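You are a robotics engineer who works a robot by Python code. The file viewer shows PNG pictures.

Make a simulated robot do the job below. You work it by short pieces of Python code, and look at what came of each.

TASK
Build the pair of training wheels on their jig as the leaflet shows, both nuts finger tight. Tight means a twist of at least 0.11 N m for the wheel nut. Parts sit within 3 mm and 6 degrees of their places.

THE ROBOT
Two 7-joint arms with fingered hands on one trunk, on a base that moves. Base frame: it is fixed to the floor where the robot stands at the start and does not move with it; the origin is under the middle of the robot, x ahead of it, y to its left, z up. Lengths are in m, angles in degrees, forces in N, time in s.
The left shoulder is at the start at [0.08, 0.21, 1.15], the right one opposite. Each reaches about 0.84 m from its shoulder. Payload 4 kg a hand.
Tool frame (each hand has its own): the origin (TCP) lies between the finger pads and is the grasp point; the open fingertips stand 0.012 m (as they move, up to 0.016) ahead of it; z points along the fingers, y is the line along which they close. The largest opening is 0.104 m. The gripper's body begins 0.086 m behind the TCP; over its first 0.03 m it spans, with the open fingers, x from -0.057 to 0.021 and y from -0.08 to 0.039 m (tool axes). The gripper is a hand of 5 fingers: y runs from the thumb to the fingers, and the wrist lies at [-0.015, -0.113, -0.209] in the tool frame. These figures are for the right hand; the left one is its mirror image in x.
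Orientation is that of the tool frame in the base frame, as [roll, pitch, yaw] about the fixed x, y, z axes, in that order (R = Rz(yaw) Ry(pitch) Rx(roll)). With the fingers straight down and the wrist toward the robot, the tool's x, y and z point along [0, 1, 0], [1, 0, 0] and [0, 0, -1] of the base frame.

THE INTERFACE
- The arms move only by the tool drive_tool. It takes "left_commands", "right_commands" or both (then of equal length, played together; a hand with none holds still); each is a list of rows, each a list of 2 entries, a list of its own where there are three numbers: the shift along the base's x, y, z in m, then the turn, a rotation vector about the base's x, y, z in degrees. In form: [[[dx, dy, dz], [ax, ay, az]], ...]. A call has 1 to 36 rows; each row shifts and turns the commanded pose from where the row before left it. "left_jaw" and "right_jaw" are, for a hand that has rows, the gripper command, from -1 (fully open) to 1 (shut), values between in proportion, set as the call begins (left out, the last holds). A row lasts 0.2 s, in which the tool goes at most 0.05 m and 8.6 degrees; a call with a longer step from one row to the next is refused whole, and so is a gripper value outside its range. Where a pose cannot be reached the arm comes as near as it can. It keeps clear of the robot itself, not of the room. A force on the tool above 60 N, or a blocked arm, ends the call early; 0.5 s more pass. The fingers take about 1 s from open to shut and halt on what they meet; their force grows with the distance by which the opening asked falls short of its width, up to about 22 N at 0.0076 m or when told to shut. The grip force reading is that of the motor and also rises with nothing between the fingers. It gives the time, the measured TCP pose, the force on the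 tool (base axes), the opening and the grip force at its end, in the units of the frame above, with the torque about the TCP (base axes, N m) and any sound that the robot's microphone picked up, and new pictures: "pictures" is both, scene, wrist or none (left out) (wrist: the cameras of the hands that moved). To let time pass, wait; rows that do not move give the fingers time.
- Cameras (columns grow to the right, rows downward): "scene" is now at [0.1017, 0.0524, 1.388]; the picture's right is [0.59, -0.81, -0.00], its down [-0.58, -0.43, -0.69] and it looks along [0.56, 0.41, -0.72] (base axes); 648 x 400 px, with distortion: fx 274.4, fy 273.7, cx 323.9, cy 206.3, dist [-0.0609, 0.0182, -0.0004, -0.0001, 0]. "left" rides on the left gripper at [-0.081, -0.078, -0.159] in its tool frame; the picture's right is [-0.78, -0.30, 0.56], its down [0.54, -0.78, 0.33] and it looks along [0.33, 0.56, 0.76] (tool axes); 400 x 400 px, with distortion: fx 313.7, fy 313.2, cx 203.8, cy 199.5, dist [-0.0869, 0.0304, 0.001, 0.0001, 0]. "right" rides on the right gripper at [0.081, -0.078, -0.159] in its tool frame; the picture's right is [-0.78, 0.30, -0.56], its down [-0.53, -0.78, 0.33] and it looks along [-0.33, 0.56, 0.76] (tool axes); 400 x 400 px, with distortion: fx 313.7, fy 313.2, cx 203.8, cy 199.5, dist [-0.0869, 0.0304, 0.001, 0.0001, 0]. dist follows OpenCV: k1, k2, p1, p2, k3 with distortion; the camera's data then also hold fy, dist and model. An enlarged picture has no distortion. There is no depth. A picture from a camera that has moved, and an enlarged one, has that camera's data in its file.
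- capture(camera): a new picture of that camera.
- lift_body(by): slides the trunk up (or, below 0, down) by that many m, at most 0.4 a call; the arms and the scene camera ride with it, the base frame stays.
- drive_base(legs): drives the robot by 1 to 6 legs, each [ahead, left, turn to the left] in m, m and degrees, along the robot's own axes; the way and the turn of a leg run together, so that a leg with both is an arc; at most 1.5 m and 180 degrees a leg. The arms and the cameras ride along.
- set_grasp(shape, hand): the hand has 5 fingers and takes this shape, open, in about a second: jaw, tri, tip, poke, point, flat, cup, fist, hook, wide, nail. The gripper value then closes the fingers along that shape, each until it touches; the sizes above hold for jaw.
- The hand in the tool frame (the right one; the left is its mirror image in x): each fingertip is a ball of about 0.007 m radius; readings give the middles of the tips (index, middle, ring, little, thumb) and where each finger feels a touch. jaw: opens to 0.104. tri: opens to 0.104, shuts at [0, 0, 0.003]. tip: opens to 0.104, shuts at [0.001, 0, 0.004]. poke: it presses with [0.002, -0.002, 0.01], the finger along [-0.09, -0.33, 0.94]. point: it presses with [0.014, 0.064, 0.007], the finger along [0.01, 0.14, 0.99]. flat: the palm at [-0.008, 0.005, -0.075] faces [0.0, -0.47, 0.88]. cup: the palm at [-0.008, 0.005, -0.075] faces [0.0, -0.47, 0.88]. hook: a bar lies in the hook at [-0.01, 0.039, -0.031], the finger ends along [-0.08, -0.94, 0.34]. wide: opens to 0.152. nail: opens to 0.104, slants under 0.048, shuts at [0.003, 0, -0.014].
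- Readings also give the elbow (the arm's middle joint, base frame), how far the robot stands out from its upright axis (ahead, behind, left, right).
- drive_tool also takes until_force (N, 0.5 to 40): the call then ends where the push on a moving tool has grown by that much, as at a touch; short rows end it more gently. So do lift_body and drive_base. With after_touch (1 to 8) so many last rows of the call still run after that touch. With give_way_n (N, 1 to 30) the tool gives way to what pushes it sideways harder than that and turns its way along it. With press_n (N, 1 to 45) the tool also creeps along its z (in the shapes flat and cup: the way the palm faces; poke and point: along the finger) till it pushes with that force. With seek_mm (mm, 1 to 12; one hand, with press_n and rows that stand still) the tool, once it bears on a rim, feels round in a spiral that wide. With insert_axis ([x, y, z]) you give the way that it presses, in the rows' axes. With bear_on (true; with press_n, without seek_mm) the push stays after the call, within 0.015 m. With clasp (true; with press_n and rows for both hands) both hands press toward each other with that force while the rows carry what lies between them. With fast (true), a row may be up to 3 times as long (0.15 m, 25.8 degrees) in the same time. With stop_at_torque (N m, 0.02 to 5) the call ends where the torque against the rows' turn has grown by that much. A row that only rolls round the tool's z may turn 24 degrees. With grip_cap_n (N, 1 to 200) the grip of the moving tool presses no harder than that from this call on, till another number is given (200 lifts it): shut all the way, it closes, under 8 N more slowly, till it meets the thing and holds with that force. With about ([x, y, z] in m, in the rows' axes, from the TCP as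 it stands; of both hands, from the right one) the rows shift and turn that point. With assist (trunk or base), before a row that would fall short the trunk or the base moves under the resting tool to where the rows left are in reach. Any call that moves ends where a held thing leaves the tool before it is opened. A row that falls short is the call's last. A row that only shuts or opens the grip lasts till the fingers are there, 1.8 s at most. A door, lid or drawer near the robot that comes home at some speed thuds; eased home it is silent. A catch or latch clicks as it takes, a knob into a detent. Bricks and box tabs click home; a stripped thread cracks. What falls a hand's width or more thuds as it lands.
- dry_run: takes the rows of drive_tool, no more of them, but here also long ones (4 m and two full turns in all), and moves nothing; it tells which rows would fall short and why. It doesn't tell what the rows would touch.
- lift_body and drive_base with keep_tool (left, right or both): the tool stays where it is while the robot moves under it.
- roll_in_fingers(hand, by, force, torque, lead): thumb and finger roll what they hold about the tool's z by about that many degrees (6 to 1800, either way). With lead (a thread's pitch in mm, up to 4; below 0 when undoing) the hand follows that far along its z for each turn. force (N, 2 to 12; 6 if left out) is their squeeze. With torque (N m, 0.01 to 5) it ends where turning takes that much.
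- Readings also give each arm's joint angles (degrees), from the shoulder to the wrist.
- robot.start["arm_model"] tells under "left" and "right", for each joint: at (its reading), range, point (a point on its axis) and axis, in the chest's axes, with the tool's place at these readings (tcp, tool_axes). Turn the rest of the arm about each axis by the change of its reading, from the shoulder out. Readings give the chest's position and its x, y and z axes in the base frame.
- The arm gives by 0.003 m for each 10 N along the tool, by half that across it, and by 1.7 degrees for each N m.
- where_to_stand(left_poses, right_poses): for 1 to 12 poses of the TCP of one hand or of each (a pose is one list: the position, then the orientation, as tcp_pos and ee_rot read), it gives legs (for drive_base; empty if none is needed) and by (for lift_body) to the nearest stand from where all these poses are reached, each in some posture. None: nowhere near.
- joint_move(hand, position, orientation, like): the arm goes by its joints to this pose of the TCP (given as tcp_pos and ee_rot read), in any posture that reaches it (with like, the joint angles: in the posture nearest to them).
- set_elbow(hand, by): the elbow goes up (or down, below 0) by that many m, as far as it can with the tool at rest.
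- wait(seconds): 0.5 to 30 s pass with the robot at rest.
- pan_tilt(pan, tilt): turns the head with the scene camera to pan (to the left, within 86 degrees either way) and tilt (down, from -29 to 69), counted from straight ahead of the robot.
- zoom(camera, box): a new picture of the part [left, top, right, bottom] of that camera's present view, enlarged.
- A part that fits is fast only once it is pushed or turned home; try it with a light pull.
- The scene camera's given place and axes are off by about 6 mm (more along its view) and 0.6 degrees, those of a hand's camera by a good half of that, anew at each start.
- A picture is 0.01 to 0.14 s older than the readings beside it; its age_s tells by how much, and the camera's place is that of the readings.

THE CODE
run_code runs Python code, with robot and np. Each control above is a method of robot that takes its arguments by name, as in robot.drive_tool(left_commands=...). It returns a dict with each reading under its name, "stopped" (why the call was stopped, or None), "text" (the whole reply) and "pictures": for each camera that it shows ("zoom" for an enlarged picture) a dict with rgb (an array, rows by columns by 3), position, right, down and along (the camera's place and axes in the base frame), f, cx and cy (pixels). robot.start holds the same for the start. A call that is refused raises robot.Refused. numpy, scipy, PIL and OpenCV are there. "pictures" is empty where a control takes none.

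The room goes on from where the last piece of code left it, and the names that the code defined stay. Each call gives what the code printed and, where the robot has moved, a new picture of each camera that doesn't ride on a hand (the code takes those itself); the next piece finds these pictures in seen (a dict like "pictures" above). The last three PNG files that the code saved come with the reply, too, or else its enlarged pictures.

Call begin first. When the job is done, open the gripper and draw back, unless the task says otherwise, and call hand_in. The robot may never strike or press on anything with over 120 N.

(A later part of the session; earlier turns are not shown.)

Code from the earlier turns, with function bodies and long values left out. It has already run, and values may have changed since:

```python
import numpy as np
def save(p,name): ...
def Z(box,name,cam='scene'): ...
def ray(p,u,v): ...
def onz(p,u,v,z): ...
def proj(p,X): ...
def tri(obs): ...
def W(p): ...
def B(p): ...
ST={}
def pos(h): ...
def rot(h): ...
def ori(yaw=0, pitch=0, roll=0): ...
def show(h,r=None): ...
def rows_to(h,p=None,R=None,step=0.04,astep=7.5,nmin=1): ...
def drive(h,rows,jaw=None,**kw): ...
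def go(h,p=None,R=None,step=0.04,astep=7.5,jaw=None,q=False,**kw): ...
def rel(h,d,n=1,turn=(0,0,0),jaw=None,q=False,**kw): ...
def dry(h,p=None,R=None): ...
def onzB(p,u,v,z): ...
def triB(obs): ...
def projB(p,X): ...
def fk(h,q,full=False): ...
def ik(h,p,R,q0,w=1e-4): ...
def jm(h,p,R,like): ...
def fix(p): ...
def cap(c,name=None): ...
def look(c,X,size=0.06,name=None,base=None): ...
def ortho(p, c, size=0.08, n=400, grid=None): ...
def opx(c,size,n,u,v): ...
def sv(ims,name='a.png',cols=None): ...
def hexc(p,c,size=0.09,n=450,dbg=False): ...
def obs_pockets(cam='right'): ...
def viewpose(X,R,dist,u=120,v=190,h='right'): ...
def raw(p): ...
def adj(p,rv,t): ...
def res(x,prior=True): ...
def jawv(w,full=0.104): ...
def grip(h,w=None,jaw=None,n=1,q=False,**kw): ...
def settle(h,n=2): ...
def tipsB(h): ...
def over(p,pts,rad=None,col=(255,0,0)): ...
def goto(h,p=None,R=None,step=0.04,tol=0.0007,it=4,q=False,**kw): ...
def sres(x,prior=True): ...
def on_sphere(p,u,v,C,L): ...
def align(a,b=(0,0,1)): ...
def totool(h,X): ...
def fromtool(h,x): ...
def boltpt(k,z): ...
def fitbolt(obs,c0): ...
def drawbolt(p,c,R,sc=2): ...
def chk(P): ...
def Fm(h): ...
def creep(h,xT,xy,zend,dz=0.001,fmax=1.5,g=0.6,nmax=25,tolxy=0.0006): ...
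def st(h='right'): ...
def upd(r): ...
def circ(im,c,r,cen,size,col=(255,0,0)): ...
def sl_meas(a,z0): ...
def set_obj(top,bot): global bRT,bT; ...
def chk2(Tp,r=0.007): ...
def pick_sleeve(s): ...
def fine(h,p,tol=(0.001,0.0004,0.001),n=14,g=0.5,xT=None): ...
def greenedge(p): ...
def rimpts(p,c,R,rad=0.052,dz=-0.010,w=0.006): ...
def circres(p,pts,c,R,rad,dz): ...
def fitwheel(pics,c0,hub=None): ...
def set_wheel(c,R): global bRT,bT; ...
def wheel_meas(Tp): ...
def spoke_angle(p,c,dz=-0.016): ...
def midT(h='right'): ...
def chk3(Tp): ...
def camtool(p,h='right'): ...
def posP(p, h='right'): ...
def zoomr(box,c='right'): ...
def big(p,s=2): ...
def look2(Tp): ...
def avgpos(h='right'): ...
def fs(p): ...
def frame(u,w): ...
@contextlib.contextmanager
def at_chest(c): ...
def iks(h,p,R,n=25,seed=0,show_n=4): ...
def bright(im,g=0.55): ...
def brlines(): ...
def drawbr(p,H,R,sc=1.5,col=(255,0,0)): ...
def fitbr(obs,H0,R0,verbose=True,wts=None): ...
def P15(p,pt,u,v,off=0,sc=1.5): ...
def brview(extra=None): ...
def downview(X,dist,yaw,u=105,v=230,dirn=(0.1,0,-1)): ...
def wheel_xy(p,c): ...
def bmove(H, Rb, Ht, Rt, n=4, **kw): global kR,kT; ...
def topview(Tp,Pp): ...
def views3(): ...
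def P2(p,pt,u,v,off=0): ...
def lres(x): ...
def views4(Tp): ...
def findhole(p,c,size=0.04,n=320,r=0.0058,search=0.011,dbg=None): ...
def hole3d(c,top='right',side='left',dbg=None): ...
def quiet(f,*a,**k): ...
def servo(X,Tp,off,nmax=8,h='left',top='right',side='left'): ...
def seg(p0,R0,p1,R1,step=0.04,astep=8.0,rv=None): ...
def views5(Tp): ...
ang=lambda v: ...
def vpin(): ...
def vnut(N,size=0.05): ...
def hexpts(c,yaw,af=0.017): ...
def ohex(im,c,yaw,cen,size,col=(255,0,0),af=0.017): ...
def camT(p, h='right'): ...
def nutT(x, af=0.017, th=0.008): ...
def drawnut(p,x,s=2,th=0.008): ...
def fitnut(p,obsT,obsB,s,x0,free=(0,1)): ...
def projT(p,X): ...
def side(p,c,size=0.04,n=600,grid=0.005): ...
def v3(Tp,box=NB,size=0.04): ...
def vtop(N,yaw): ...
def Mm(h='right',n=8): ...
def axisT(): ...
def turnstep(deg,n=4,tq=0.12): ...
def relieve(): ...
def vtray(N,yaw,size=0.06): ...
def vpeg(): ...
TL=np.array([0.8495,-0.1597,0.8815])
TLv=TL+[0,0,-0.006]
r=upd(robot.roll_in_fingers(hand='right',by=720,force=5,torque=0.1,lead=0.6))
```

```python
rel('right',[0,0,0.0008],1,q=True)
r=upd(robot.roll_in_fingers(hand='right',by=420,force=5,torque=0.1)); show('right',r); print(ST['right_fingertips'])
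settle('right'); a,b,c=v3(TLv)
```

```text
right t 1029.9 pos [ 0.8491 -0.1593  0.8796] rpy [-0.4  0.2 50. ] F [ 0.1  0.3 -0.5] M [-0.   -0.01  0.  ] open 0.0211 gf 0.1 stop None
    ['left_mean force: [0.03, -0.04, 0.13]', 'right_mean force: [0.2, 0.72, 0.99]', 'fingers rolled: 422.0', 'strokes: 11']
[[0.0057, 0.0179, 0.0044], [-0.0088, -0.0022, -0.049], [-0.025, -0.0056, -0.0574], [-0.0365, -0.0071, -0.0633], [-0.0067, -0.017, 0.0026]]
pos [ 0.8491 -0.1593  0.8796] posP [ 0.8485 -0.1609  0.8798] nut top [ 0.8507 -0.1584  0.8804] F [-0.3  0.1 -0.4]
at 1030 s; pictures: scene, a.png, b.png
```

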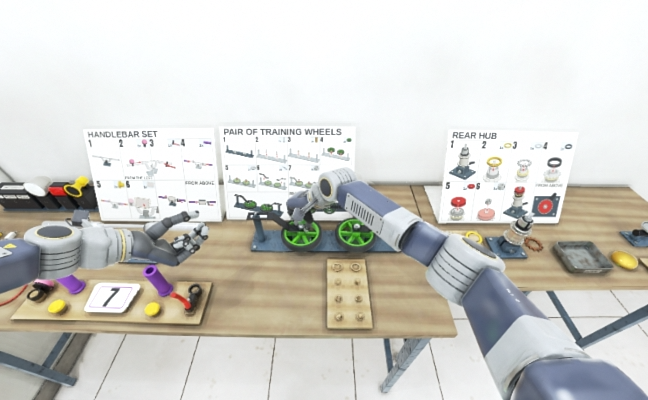

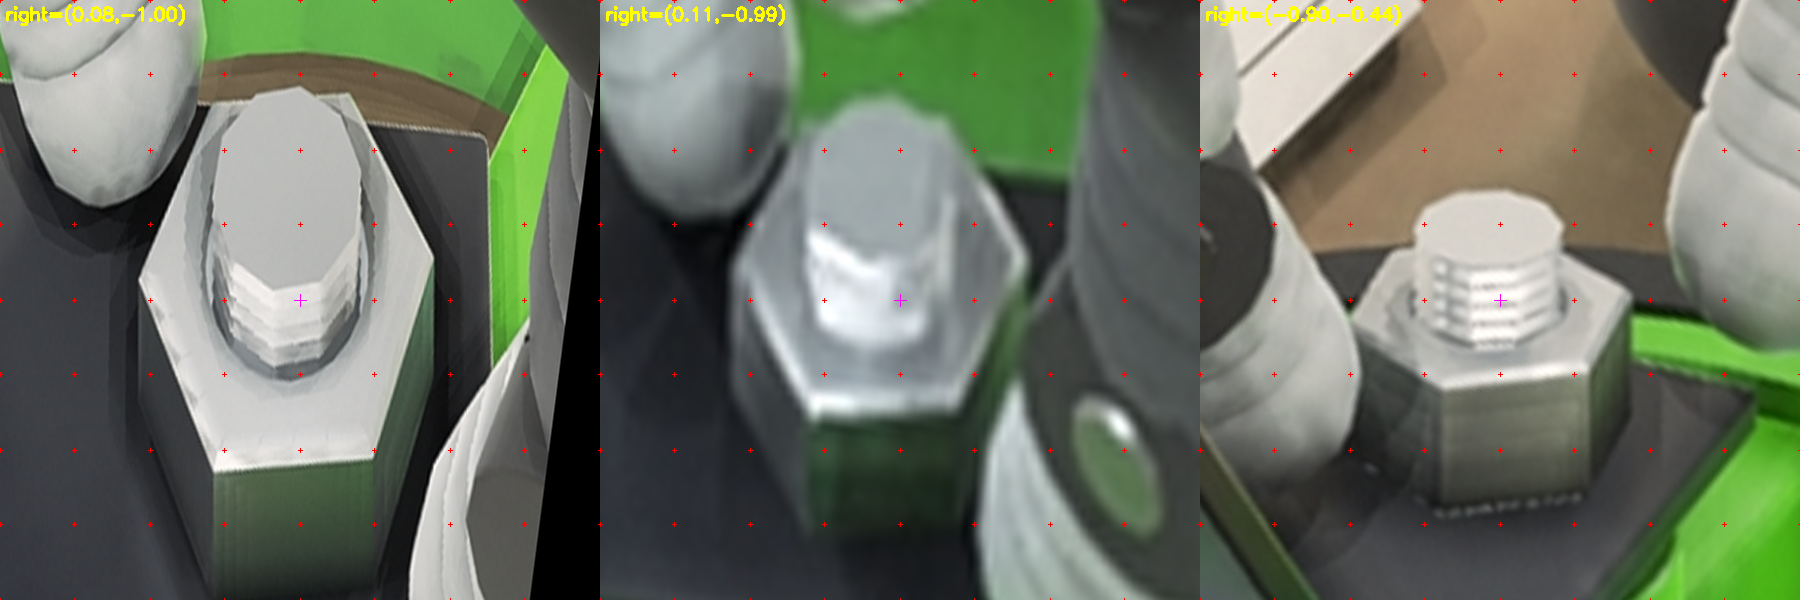

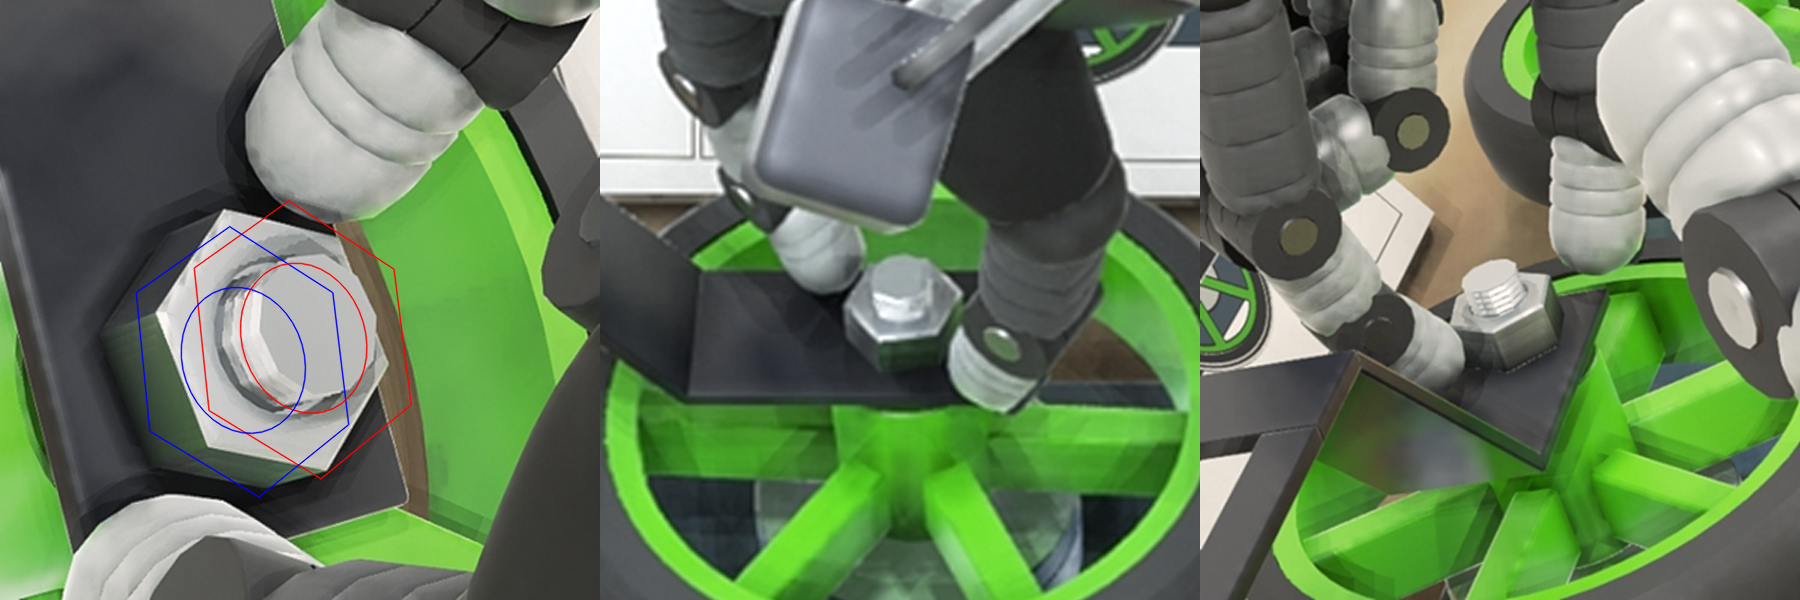

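```python
grip('right',0.028,n=2,q=True); rel('right',[0,0,0.03],4,q=True)
upd(robot.set_grasp(shape='nail',hand='right')); grip('right',0.028,n=2,q=True)
NTL=np.array([0.8498,-0.1592,0.875]); xA=np.array([0.0025,-0.0012,0])
R=ori(12); t=np.array([NTL[0],NTL[1],0.90])-R.apply(xA); go('right',t,R); settle('right')
d=np.array([NTL[0],NTL[1],0.872])-fromtool('right',xA); rel('right',d,6,until_force=4); settle('right')
print(ST['right_joint angles'],B(ST['right_elbow']))
a,b,c=vtop(NTL,9); print(fromtool('right',xA))
```

```text
right t 1036.8 pos [ 0.8506 -0.1625  0.9006] rpy [ 0.3  0.  11.8] F [-0.5 -0.9  0.8] M [-0.    0.01 -0.01] open 0.028 gf 0.1 stop None
    ["right joints allow a turn about the tool's z of: [60.0, -70.0]"]
right t 1038.9 pos [ 0.8522 -0.1602  0.871 ] rpy [ 0.2  0.1 11.9] F [-0.2 -0.   1.5] M [ 0.    0.01 -0.04] open 0.028 gf 0.0 stop None
    ["right joints allow a turn about the tool's z of: [50.0, -60.0]"]
[-2.6, 64.8, -73.8, 47.2, 35.4, -55.3, 45.6] [ 0.5541 -0.4384  1.1045]
pos [ 0.852  -0.1603  0.871 ] posP [ 0.8505 -0.1613  0.8712] yaw 11.90034906549592 F [-0.2  0.1 -0. ] touch None
tips [ 0.8728 -0.1545  0.8855] [ 0.8293 -0.1612  0.8866]
[ 0.8503 -0.1581  0.871 ]
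at 1039 s; pictures: scene, a.png
```

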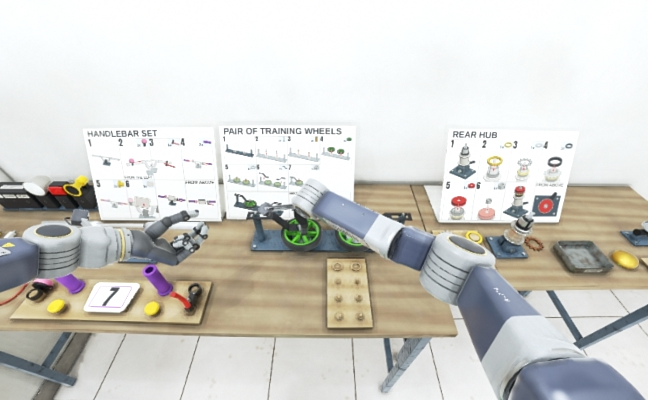

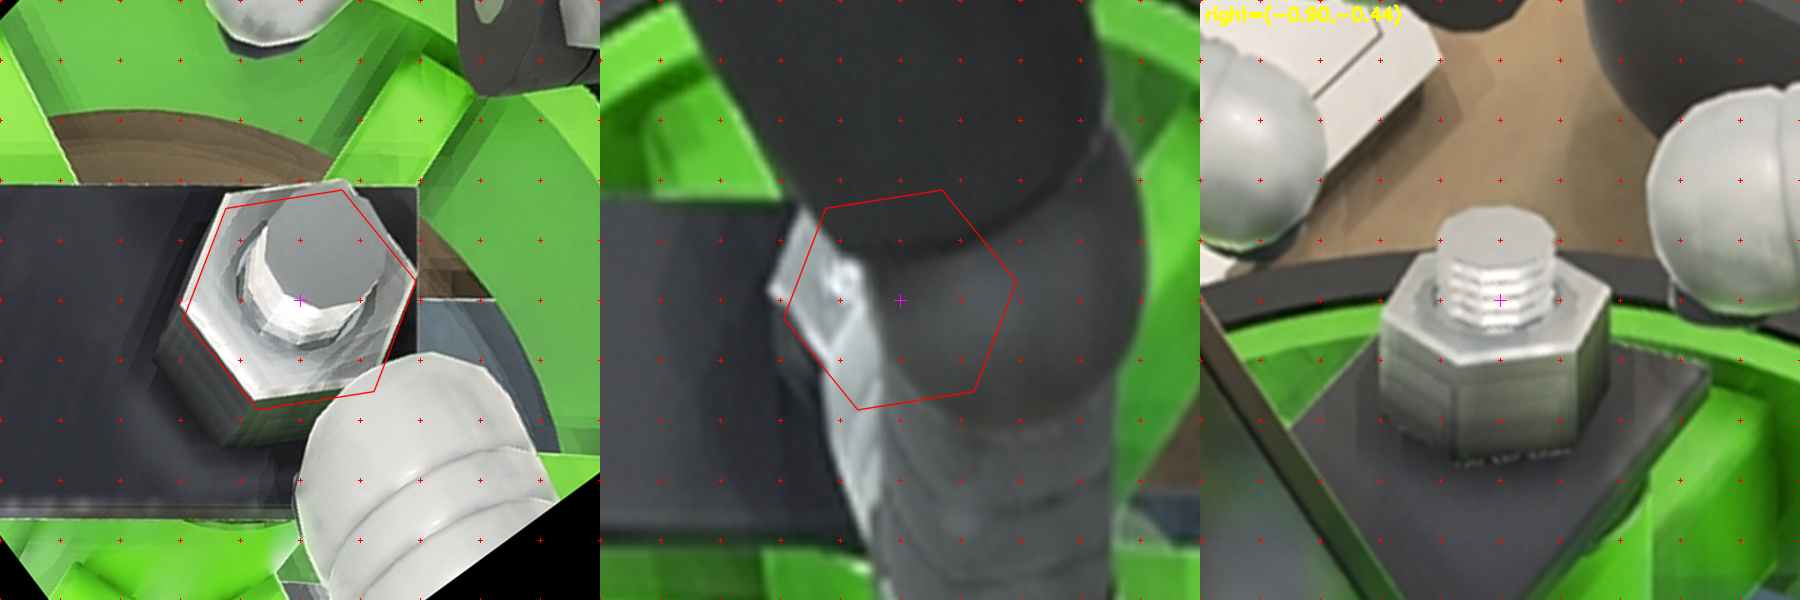

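```python
rel('right',[0.0012,0,-0.0063],6,until_force=4); settle('right'); print(avgpos('right'))
grip('right',jaw=1,n=3,grip_cap_n=8); grip('right',jaw=1,n=3,grip_cap_n=15); M0=Mm(n=4)
a,b,c=vtop(NTL,9)
```

```text
right t 1041.1 pos [ 0.8529 -0.1618  0.8651] rpy [ 0.2  0.1 11.9] F [ 0.2  0.5 -0.2] M [0.   0.03 0.02] open 0.028 gf 0.1 stop None
    ["right joints allow a turn about the tool's z of: [50.0, -60.0]"]
[ 0.8526 -0.162   0.8648]
right t 1044.3 pos [ 0.8532 -0.1615  0.8656] rpy [ 0.2  0.1 11.9] F [-1.1 -0.6  2.8] M [0.02 0.01 0.  ] open 0.0114 gf 7.7 stop None
    ['left_mean force: [0.05, -0.02, 0.06]', 'right_mean force: [-0.45, -0.3, 1.24]', 'right_touch: [[0.0004, 0.0071, -0.0086], -, -, -, [-0.0012, -0.0096, -0.008]]', "right joints allow a turn about the tool's z of: [50.0, -60.0]"]
   tips [[0.0035, 0.0122, -0.0129], [-0.0079, -0.0037, -0.0576], [-0.0255, -0.0062, -0.0639], [-0.0355, -0.007, -0.0687], [0.0015, -0.0147, -0.0154]]
right t 1045.0 pos [ 0.8532 -0.1615  0.8657] rpy [ 0.2  0.1 11.9] F [-2.   0.   2.6] M [-0.01  0.02  0.03] open 0.0109 gf 14.5 stop None
    ['left_mean force: [0.21, 0.24, -0.11]', 'right_mean force: [-0.68, -0.53, 2.82]', 'right_touch: [[-0.0002, 0.0079, -0.008], -, -, -, [-0.0005, -0.0102, -0.0069]]', "right joints allow a turn about the tool's z of: [50.0, -60.0]"]
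   tips [[0.0035, 0.0122, -0.0129], [-0.0078, -0.0016, -0.0579], [-0.0251, -0.0052, -0.0653], [-0.0369, -0.0062, -0.0701], [0.0015, -0.0147, -0.0154]]
M [0.003 0.024 0.008] +- [0.003 0.014 0.004] F [-1.36 -0.39  2.51]
pos [ 0.8532 -0.1615  0.8657] posP [ 0.8501 -0.1623  0.8656] yaw 11.90034906549592 F [-1.4 -0.2  2.3] touch [[0.0, 0.007, -0.0078], None, None, None, [0.0, -0.0099, -0.0069]]
tips [ 0.8645 -0.1556  0.8786] [ 0.8386 -0.1631  0.8811]
at 1047 s; pictures: scene, a.png
```

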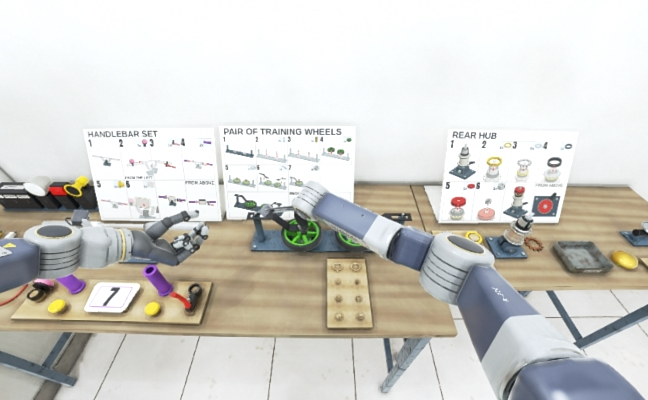

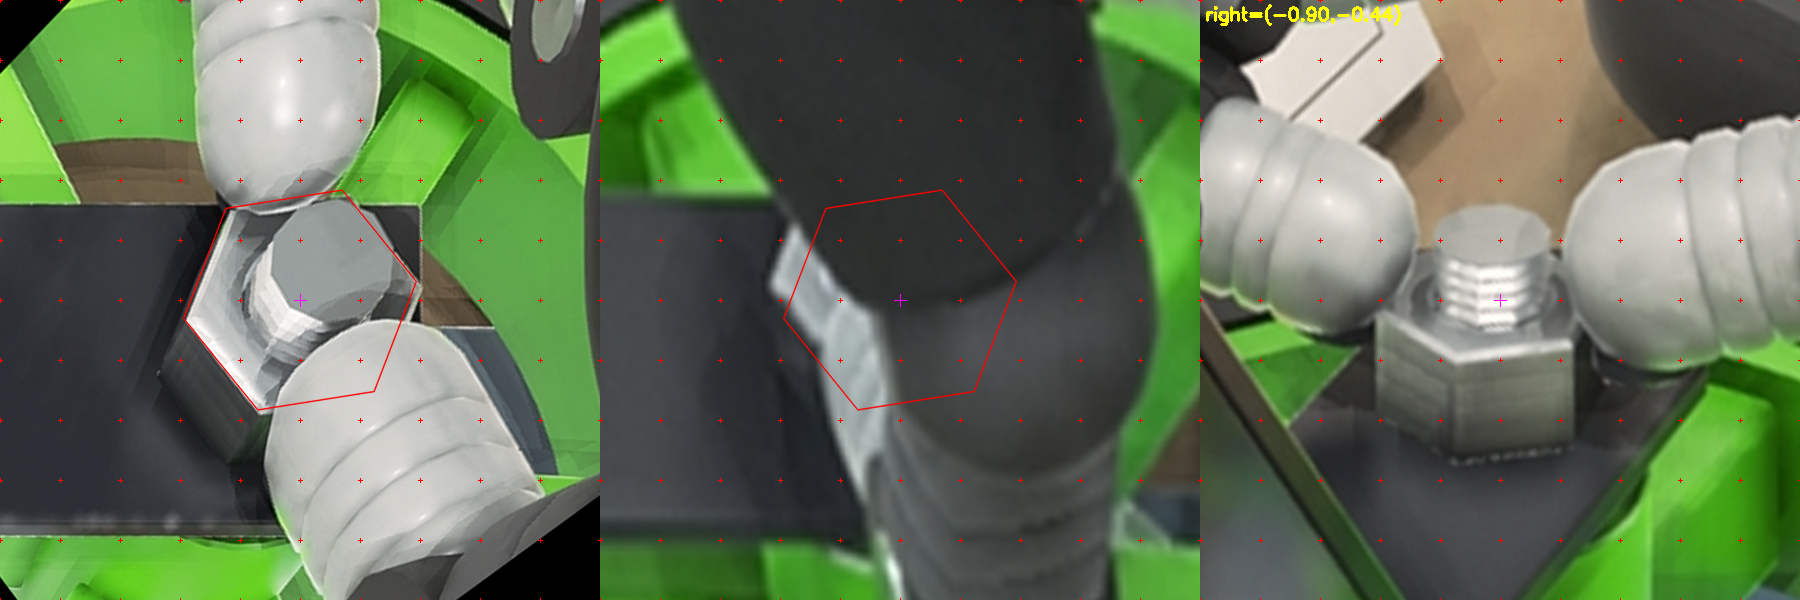

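```python
rel('right',[-0.0012,-0.0003,0],1,q=True); Mm(n=3)
for i in range(6):
    relieve(); M=turnstep(7,tq=0.2)
    if M[2]>0.175: break
a,b,c=vtop(NTL,-25)
```

```text
M [ 0.004  0.016 -0.007] +- [0.004 0.007 0.007] F [1.09 0.07 2.27]
yaw 5.2 None [] [[-0.0015, 0.0068, -0.0077], None, None, None, [-0.0013, -0.0102, -0.0082]] 0.0109
M [0.003 0.007 0.04 ] +- [0.008 0.005 0.004] F [ 1.52  2.15 -0.24]
yaw -1.7 None [] [[-0.0014, 0.0067, -0.0083], None, None, None, [-0.0014, -0.0095, -0.0082]] 0.0105
M [ 0.02  -0.005  0.076] +- [0.005 0.004 0.005] F [-2.13 -0.63  0.8 ]
yaw -8.9 None [] [[-0.0009, 0.007, -0.0067], None, None, None, [-0.0003, -0.0099, -0.007]] 0.0099
M [ 0.004 -0.002  0.092] +- [0.005 0.008 0.013] F [-1.52  1.94  1.91]
yaw -15.6 None [] [[-0.0008, 0.0069, -0.0073], None, None, None, [0.0001, -0.0105, -0.0082]] 0.01
M [ 0.026 -0.001  0.112] +- [0.007 0.007 0.01 ] F [-1.54 -0.82  2.33]
yaw -22.8 None [] [[-0.0008, 0.0073, -0.0071], None, None, None, [0.0, -0.0099, -0.0083]] 0.01
M [0.031 0.005 0.1  ] +- [0.008 0.014 0.009] F [-0.95 -0.12  2.93]
yaw -29.8 None [] [[-0.0011, 0.0067, -0.0075], None, None, None, [0.001, -0.0098, -0.0076]] 0.01
M [0.03  0.003 0.148] +- [0.005 0.014 0.008] F [-1.79 -0.07  3.14]
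pos [ 0.8505 -0.1613  0.866 ] posP [ 0.8489 -0.1629  0.8661] yaw -29.90034906549592 F [-1.8  0.2  3.2] touch [[-0.0008, 0.0074, -0.0076], None, None, None, [0.0009, -0.0105, -0.009]]
tips [ 0.8629 -0.1643  0.8789] [ 0.8377 -0.152   0.8794]
at 1073 s; pictures: scene, a.png
```

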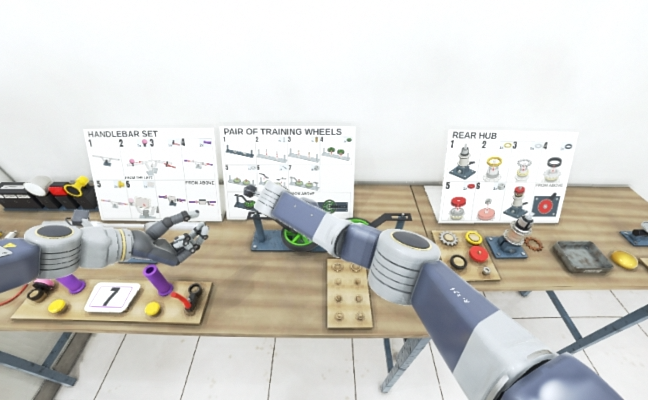

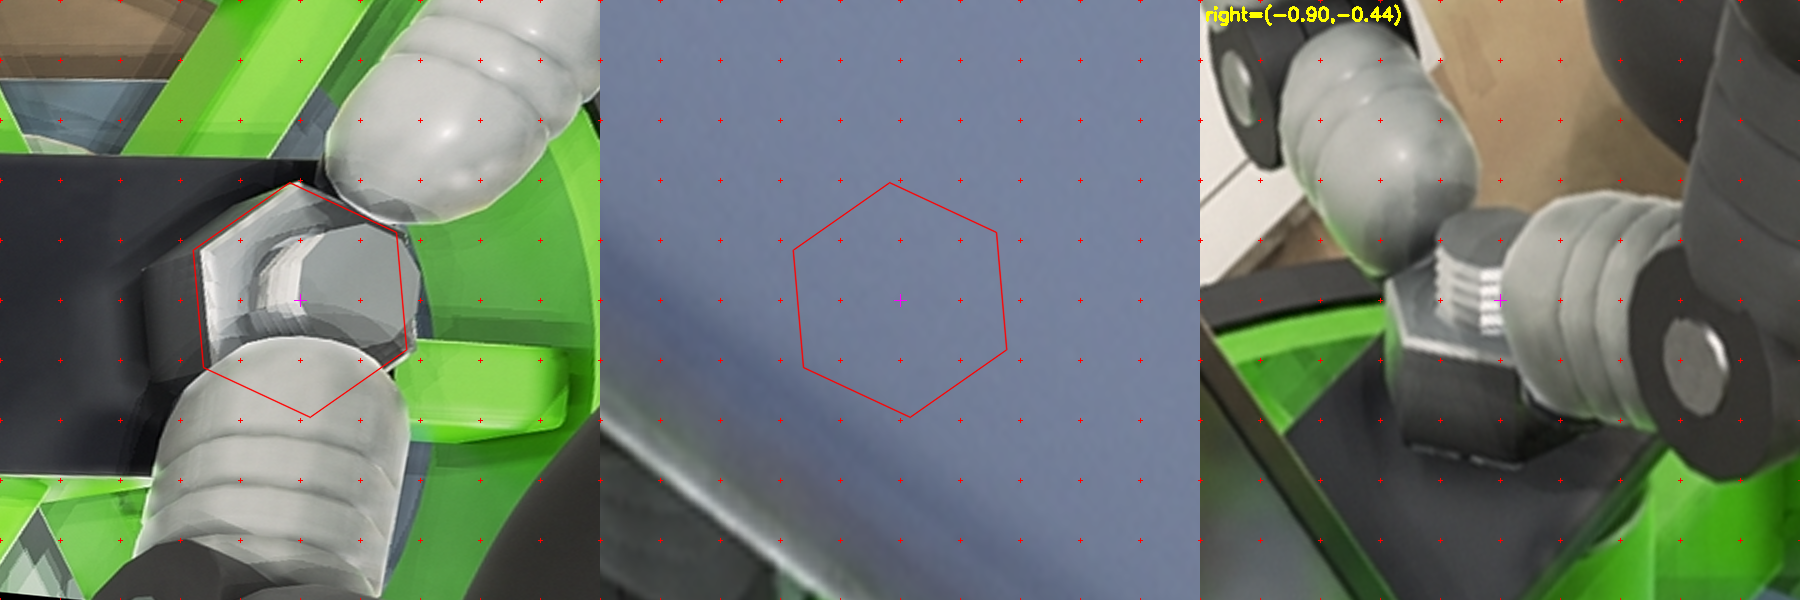

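```python
grip('right',0.028,n=2); rel('right',[0,0,0.002],1,q=True)
ab=list(map(float,W(rot('right').apply([0.0015,-0.0012,0]))))
r=rel('right',[0,0,0],12,turn=(0,0,64),about=ab,until_force=5); settle('right')
a,b,c=vtop(NTL,35); print(fromtool('right',[0.002,-0.0012,0]))
```

```text
right t 1074.9 pos [ 0.8518 -0.1623  0.8647] rpy [ -0.2   0.  -30. ] F [-0.1 -0.3 -0.4] M [-0.02 -0.01  0.02] open 0.0287 gf 0.1 stop None
    ['left_mean force: [-0.07, 0.21, -0.01]', 'right_mean force: [-0.55, -0.26, 0.96]', "right joints allow a turn about the tool's z of: [10.0, -100.0]"]
   tips [[0.0019, 0.0217, -0.0146], [-0.0092, -0.0037, -0.0484], [-0.0251, -0.0073, -0.0561], [-0.0359, -0.0074, -0.0619], [0.001, -0.0224, -0.015]]
right t 1078.3 pos [ 0.854  -0.1607  0.868 ] rpy [ 0.  -0.3 34. ] F [-0.  -0.1  0.3] M [ 0.04 -0.01  0.02] open 0.0287 gf 0.1 stop None
    ["right joints allow a turn about the tool's z of: [70.0, -40.0]"]
pos [ 0.8539 -0.1607  0.8679] posP [ 0.8522 -0.1622  0.8686] yaw 33.90000000000004 F [ 0.3 -0.1 -0.3] touch None
tips [ 0.8708 -0.1471  0.8826] [ 0.8347 -0.1724  0.8828]
[ 0.8518 -0.1597  0.8679]
at 1079 s; pictures: scene, a.png
```

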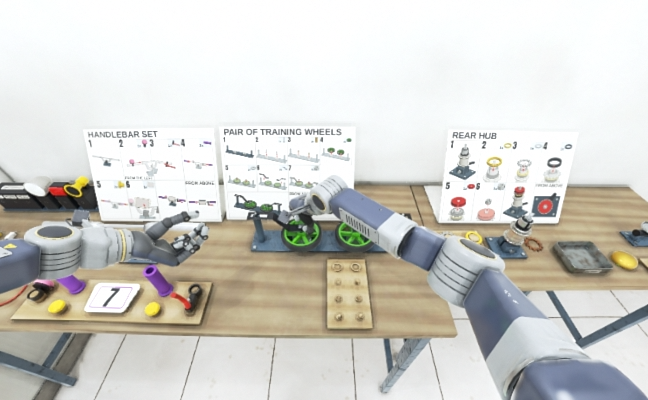

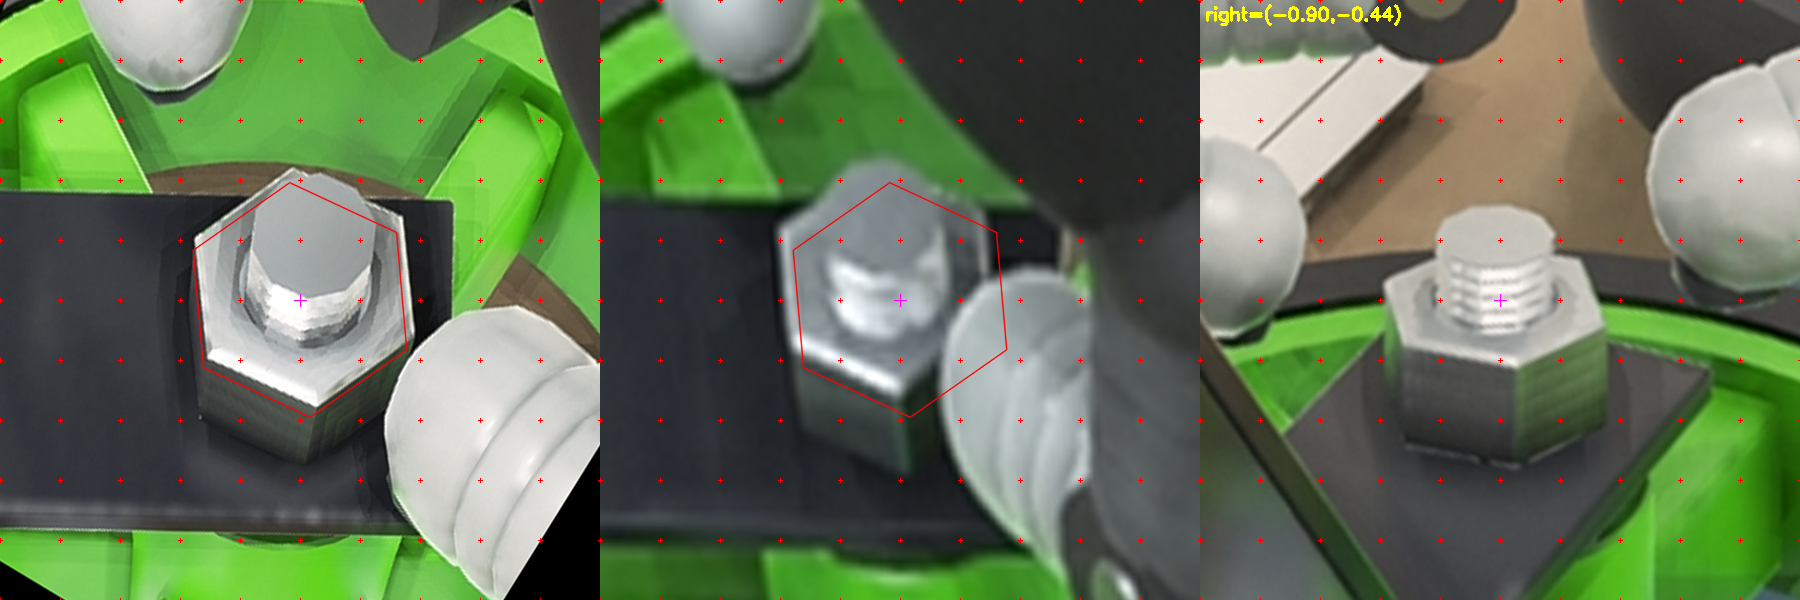

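```python
rel('right',[-0.0005,0.0003,-0.0033],3,until_force=4)
grip('right',jaw=1,n=3,grip_cap_n=8); grip('right',jaw=1,n=3,grip_cap_n=16); M0=Mm(n=4)
for i in range(6):
    relieve(); M=turnstep(6,tq=0.2)
    if M[2]>0.178: break
M=Mm(n=10)
a,b,c=vtop(NTL,10)
```

```text
right t 1079.7 pos [ 0.8511 -0.1599  0.8635] rpy [-0.  -0.3 33.9] F [-0.3 -0.4  0.5] M [-0.03 -0.03 -0.01] open 0.0287 gf 0.0 stop None
    ["right joints allow a turn about the tool's z of: [70.0, -40.0]"]
right t 1081.6 pos [ 0.8519 -0.1593  0.866 ] rpy [-0.  -0.3 33.9] F [ 1.1 -0.1  2.6] M [0.01 0.05 0.04] open 0.0117 gf 7.1 stop None
    ['left_mean force: [0.06, 0.08, 0.08]', 'right_mean force: [0.52, 0.51, 1.08]', 'right_touch: [[-0.0007, 0.0083, -0.0083], -, -, -, [0.0006, -0.0102, -0.0084]]', "right joints allow a turn about the tool's z of: [70.0, -40.0]"]
   tips [[0.0034, 0.0125, -0.0127], [-0.0076, -0.0036, -0.0552], [-0.0256, -0.0071, -0.062], [-0.0361, -0.0081, -0.0672], [0.0017, -0.015, -0.0144]]
right t 1082.4 pos [ 0.8518 -0.1593  0.8661] rpy [ 0.  -0.3 34. ] F [ 1.  -0.2  3.1] M [-0.05  0.04  0.05] open 0.0112 gf 16.2 stop None
    ['left_mean force: [0.14, 0.15, 0.07]', 'right_mean force: [0.54, 0.67, 3.09]', 'right_touch: [[-0.0015, 0.008, -0.0077], -, -, -, [0.0001, -0.0091, -0.0094]]', "right joints allow a turn about the tool's z of: [70.0, -40.0]"]
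   tips [[0.0034, 0.0125, -0.0127], [-0.0081, -0.0033, -0.0577], [-0.0241, -0.005, -0.0648], [-0.0371, -0.0056, -0.069], [0.0017, -0.015, -0.0144]]
M [-0.011  0.011  0.017] +- [0.004 0.011 0.006] F [ 1.44 -0.41  3.04]
yaw 28.5 None [] [[-0.0001, 0.0079, -0.0069], None, None, None, [0.003, -0.0102, -0.0097]] 0.0109
M [-0.011 -0.008  0.116] +- [0.011 0.008 0.006] F [-0.31  2.66  2.17]
yaw 22.4 None [] [[-0.0004, 0.0086, -0.0067], None, None, None, [0.0028, -0.0101, -0.0091]] 0.0107
M [0.026 0.041 0.142] +- [0.012 0.004 0.005] F [-0.24 -0.6   2.55]
yaw 16.3 None [] [[0.0007, 0.0087, -0.0066], None, None, None, [0.0036, -0.01, -0.0093]] 0.0107
M [ 0.018 -0.004  0.13 ] +- [0.008 0.007 0.009] F [ 0.04 -1.8   2.89]
yaw 10.2 None [] [[0.0021, 0.0078, -0.0077], None, None, None, [0.0062, -0.01, -0.0089]] 0.0109
M [0.04  0.01  0.184] +- [0.004 0.007 0.006] F [-1.22 -1.75  2.68]
M [0.033 0.01  0.174] +- [0.008 0.007 0.005] F [-1.2  -1.68  2.8 ]
pos [ 0.8519 -0.1633  0.8659] posP [ 0.8516 -0.1635  0.8663] yaw 10.19982546698621 F [-1.3 -1.9  2.7] touch [[0.0025, 0.0074, -0.0068], None, None, None, [0.0053, -0.0104, -0.0097]]
tips [ 0.8625 -0.1553  0.8792] [ 0.8357 -0.1622  0.8806]
at 1105 s; pictures: scene, a.png
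```

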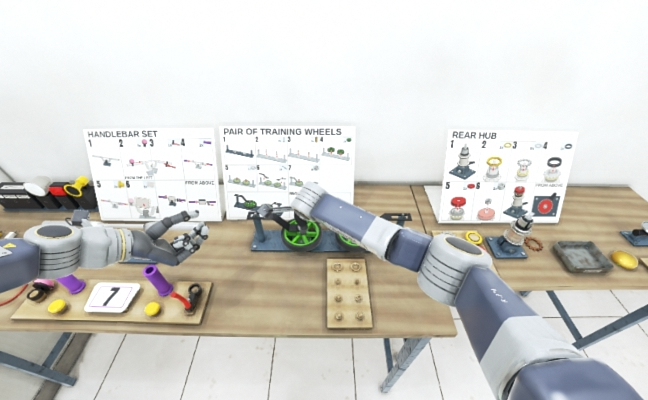

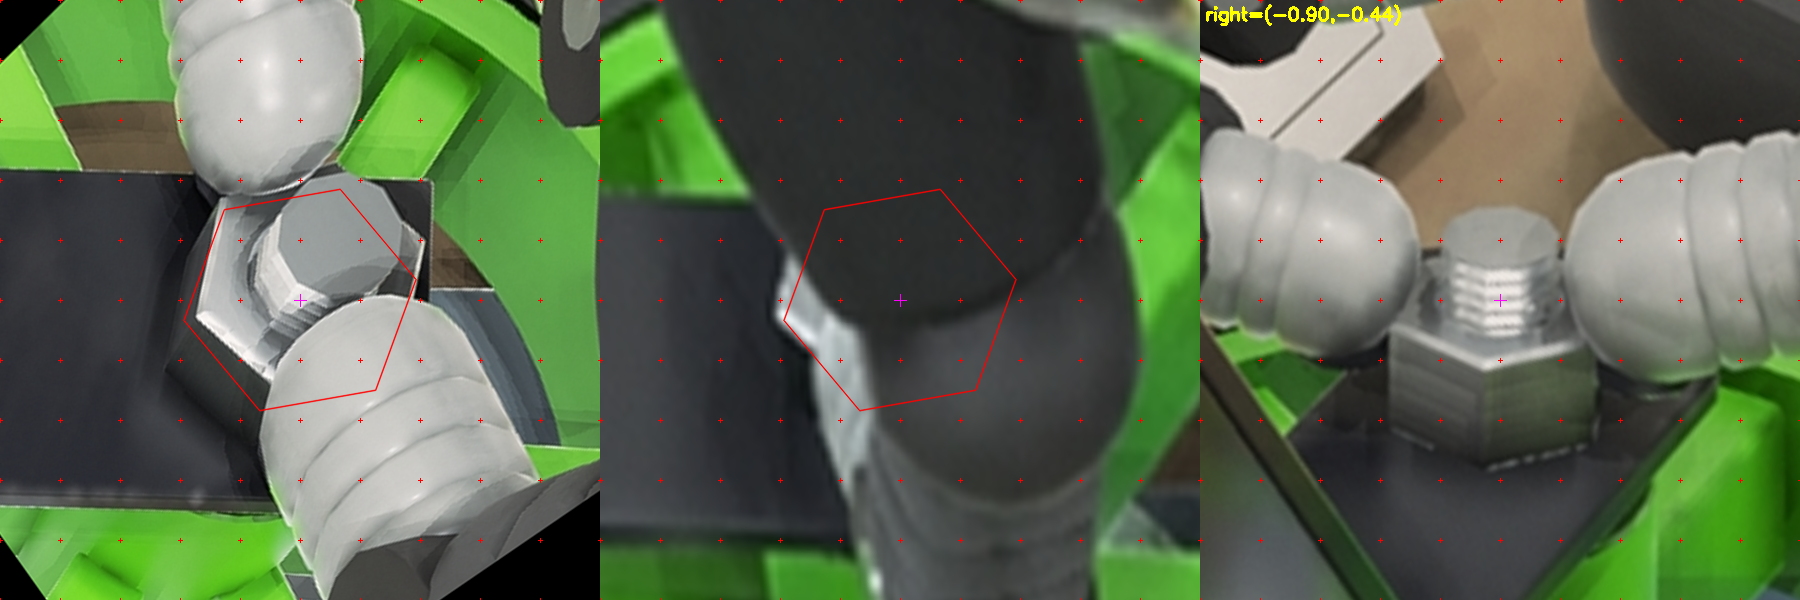

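```python
relieve(); M=turnstep(5,tq=0.1); M=Mm(n=8)
grip('right',0.028,n=2); M0=Mm(n=5)
rel('right',[0,0,0.03],5,until_force=5); rel('right',[0,0,0.05],2); settle('right')
a,b,c=vtop(NTL,15)
```

```text
yaw 5.0 None [] [[0.0028, 0.0072, -0.006], None, None, None, [0.0073, -0.0106, -0.0078]] 0.0106
M [0.053 0.004 0.204] +- [0.005 0.007 0.011] F [-0.3  -2.55  4.92]
M [ 0.056 -0.002  0.19 ] +- [0.004 0.006 0.004] F [-0.37 -2.53  4.57]
right t 1115.5 pos [ 0.8514 -0.1641  0.8657] rpy [0.2 0.  5.1] F [ 0.5 -0.  -0.6] M [-0.04 -0.01  0.02] open 0.0277 gf 0.0 stop None
    ['left_mean force: [0.17, 0.05, 0.06]', 'right_mean force: [-0.02, -0.16, 0.2]', "right joints allow a turn about the tool's z of: [40.0, -70.0]"]
   tips [[0.0021, 0.0207, -0.013], [-0.0083, -0.0046, -0.0489], [-0.0245, -0.0069, -0.0568], [-0.0355, -0.0089, -0.0621], [0.002, -0.0212, -0.0146]]
M [-0.014  0.004  0.004] +- [0.006 0.011 0.007] F [ 0.08 -0.05 -0.02]
right t 1119.6 pos [ 0.8497 -0.1637  0.894 ] rpy [ 0.3 -0.1  5.1] F [0.1 0.4 0.2] M [ 0.03  0.02 -0.04] open 0.0277 gf 0.0 stop None
    ["right joints allow a turn about the tool's z of: [50.0, -70.0]"]
right t 1120.5 pos [ 0.8512 -0.1621  0.9434] rpy [ 0.3 -0.1  5.1] F [-0.9 -0.5  0. ] M [-0.    0.01  0.01] open 0.0277 gf 0.0 stop None
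    ["right joints allow a turn about the tool's z of: [50.0, -80.0]"]
pos [ 0.8515 -0.1625  0.9439] posP [ 0.8516 -0.1616  0.9442] yaw 5.1000000000000245 F [-0.2 -0.5  0.1] touch None
tips [ 0.872  -0.1586  0.9569] [ 0.8302 -0.1624  0.9585]
at 1121 s; pictures: scene, a.png
```

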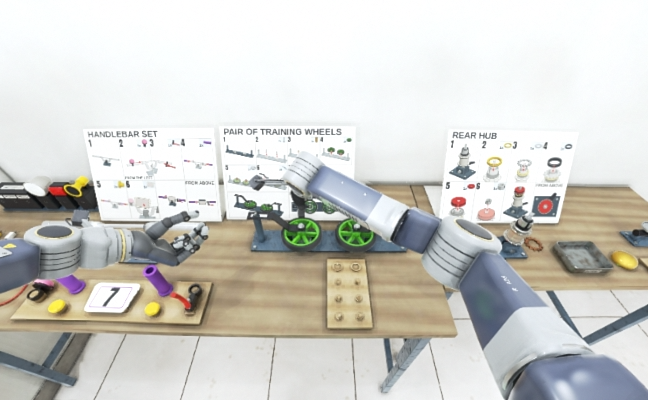

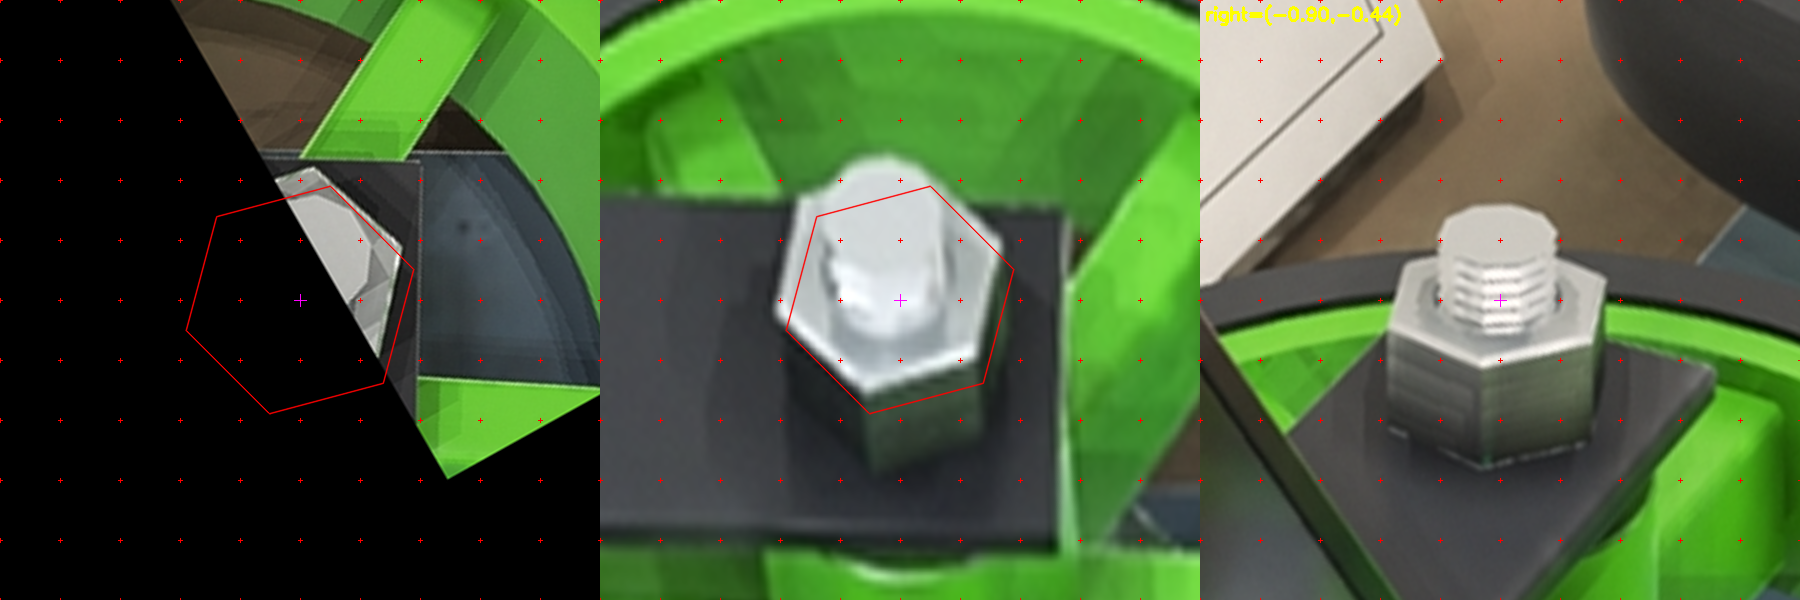

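```python
ims=[]
for X in ([0.849,-0.115,0.87],[0.849,-0.365,0.87]):
    p,R=downview(np.array(X),0.36,45)
    print(p)
    go('right',[pos('right')[0],pos('right')[1],max(p[2],1.0)],q=True)
    d=robot.dry_run(right_commands=rows_to('right',p,R,0.06,10))
    if 'every row is in reach' not in d['text']: print(d['text']); continue
    go('right',p,R); settle('right')
    a=look('right',np.array(X),0.26); ims.append(ortho(a,np.array(X),0.24,900,0.01))
sv(ims,'a.png')
```

```text
[ 0.8802 -0.1481  1.0484]
right hand would fall short: row 5 (row 5: joint 4 at its end (1 is at the shoulder); short by 0.007 m and 8.0 degrees; no clear posture reaches the last pose from here; it does with the base 0.1 m ahead and 0.0 to the left; it does with the tool turned by [28.0, -11.0, -2.0] degrees about the base axes; with assist the robot looks for a place from which the rows are in reach)
right fingertips at the last pose, as now bent (base frame): [[0.866, 0.265, 1.054], [0.873, 0.248, 1.094], [0.889, 0.241, 1.101], [0.9, 0.237, 1.106], [0.852, 0.227, 1.069]]
[ 0.8802 -0.3981  1.0484]
right t 1124.7 pos [ 0.8808 -0.4014  1.0465] rpy [ 3.4 17.9 44.2] F [ 0.8 -0.2 -0.3] M [ 0.03 -0.03  0.03] open 0.0277 gf 0.1 stop None
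    ["right joints allow a turn about the tool's z of: [100.0, -10.0]"]
at 1125 s; pictures: scene, a.png
```

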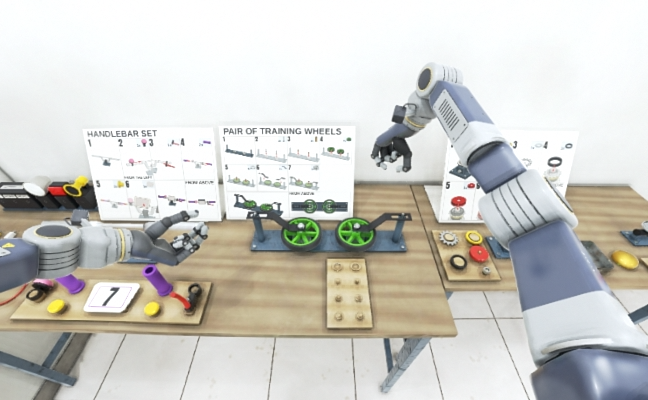

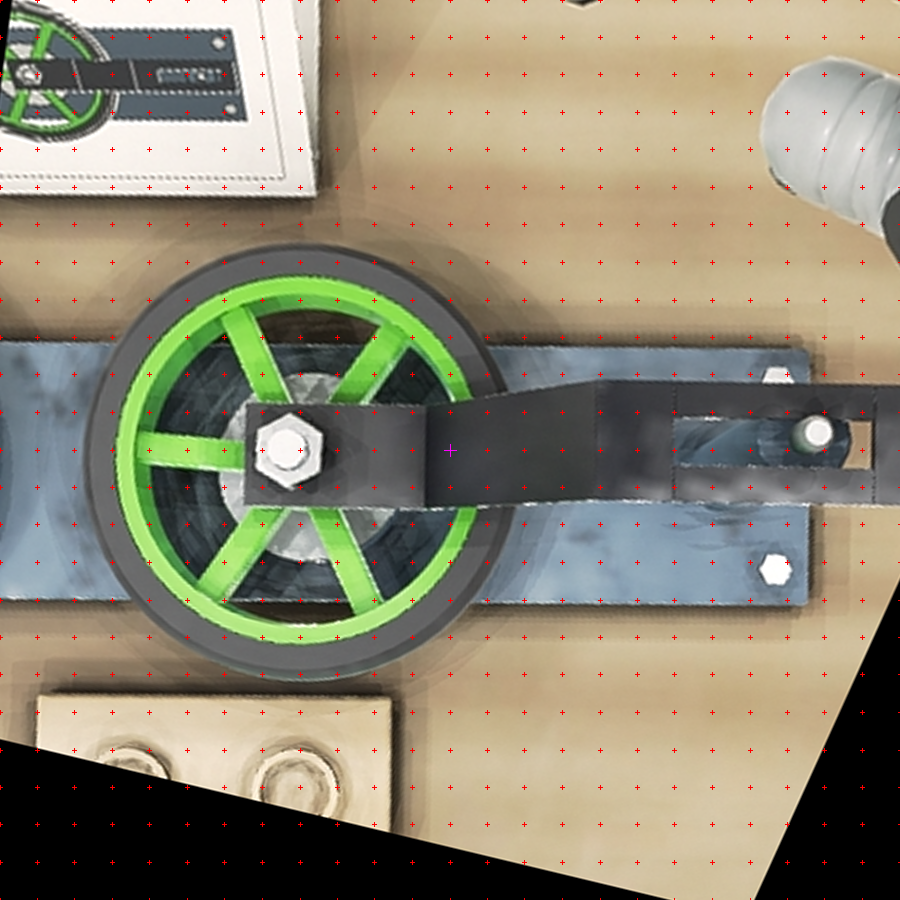

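```python
d=dry('right',[0.66,-0.50,1.06],ori(45))
if 'every row is in reach' in d['text']: go('right',[0.66,-0.50,1.06],ori(45))
upd(robot.set_grasp(shape='jaw',hand='right')); grip('right',jaw=-1,n=2,q=True,grip_cap_n=200)
settle('right')
C=np.array([0.849,-0.24,0.86])
b=look('scene',C,0.30)
bl=look('scene',np.array([0.849,-0.13,0.86]),0.15); br=look('scene',np.array([0.849,-0.35,0.86]),0.15)
sv([big(b,2.5)],'a.png')
sv([ortho(bl,np.array([0.849,-0.159,0.84]),0.14,800,0.01),ortho(br,np.array([0.849,-0.3225,0.84]),0.14,800,0.01)],'b.png')
c=look('left',np.array([0.849,-0.16,0.86]),0.25); sv([big(c,2)[::-1,::-1]],'c.png')
```

```text
every row is in reach
right fingertips at the last pose, as now bent (base frame): [[0.815, -0.147, 1.075], [0.816, -0.174, 1.11], [0.831, -0.182, 1.117], [0.841, -0.187, 1.123], [0.801, -0.187, 1.077]]
right t 1127.2 pos [ 0.6595 -0.5006  1.0628] rpy [ 0.1 -0.4 44.9] F [-0.   0.4 -0.9] M [0.04 0.02 0.01] open 0.0277 gf 0.0 stop None
    ["right joints allow a turn about the tool's z of: [130.0, -120.0]"]
at 1132 s; pictures: scene, a.png, b.png, c.png
```

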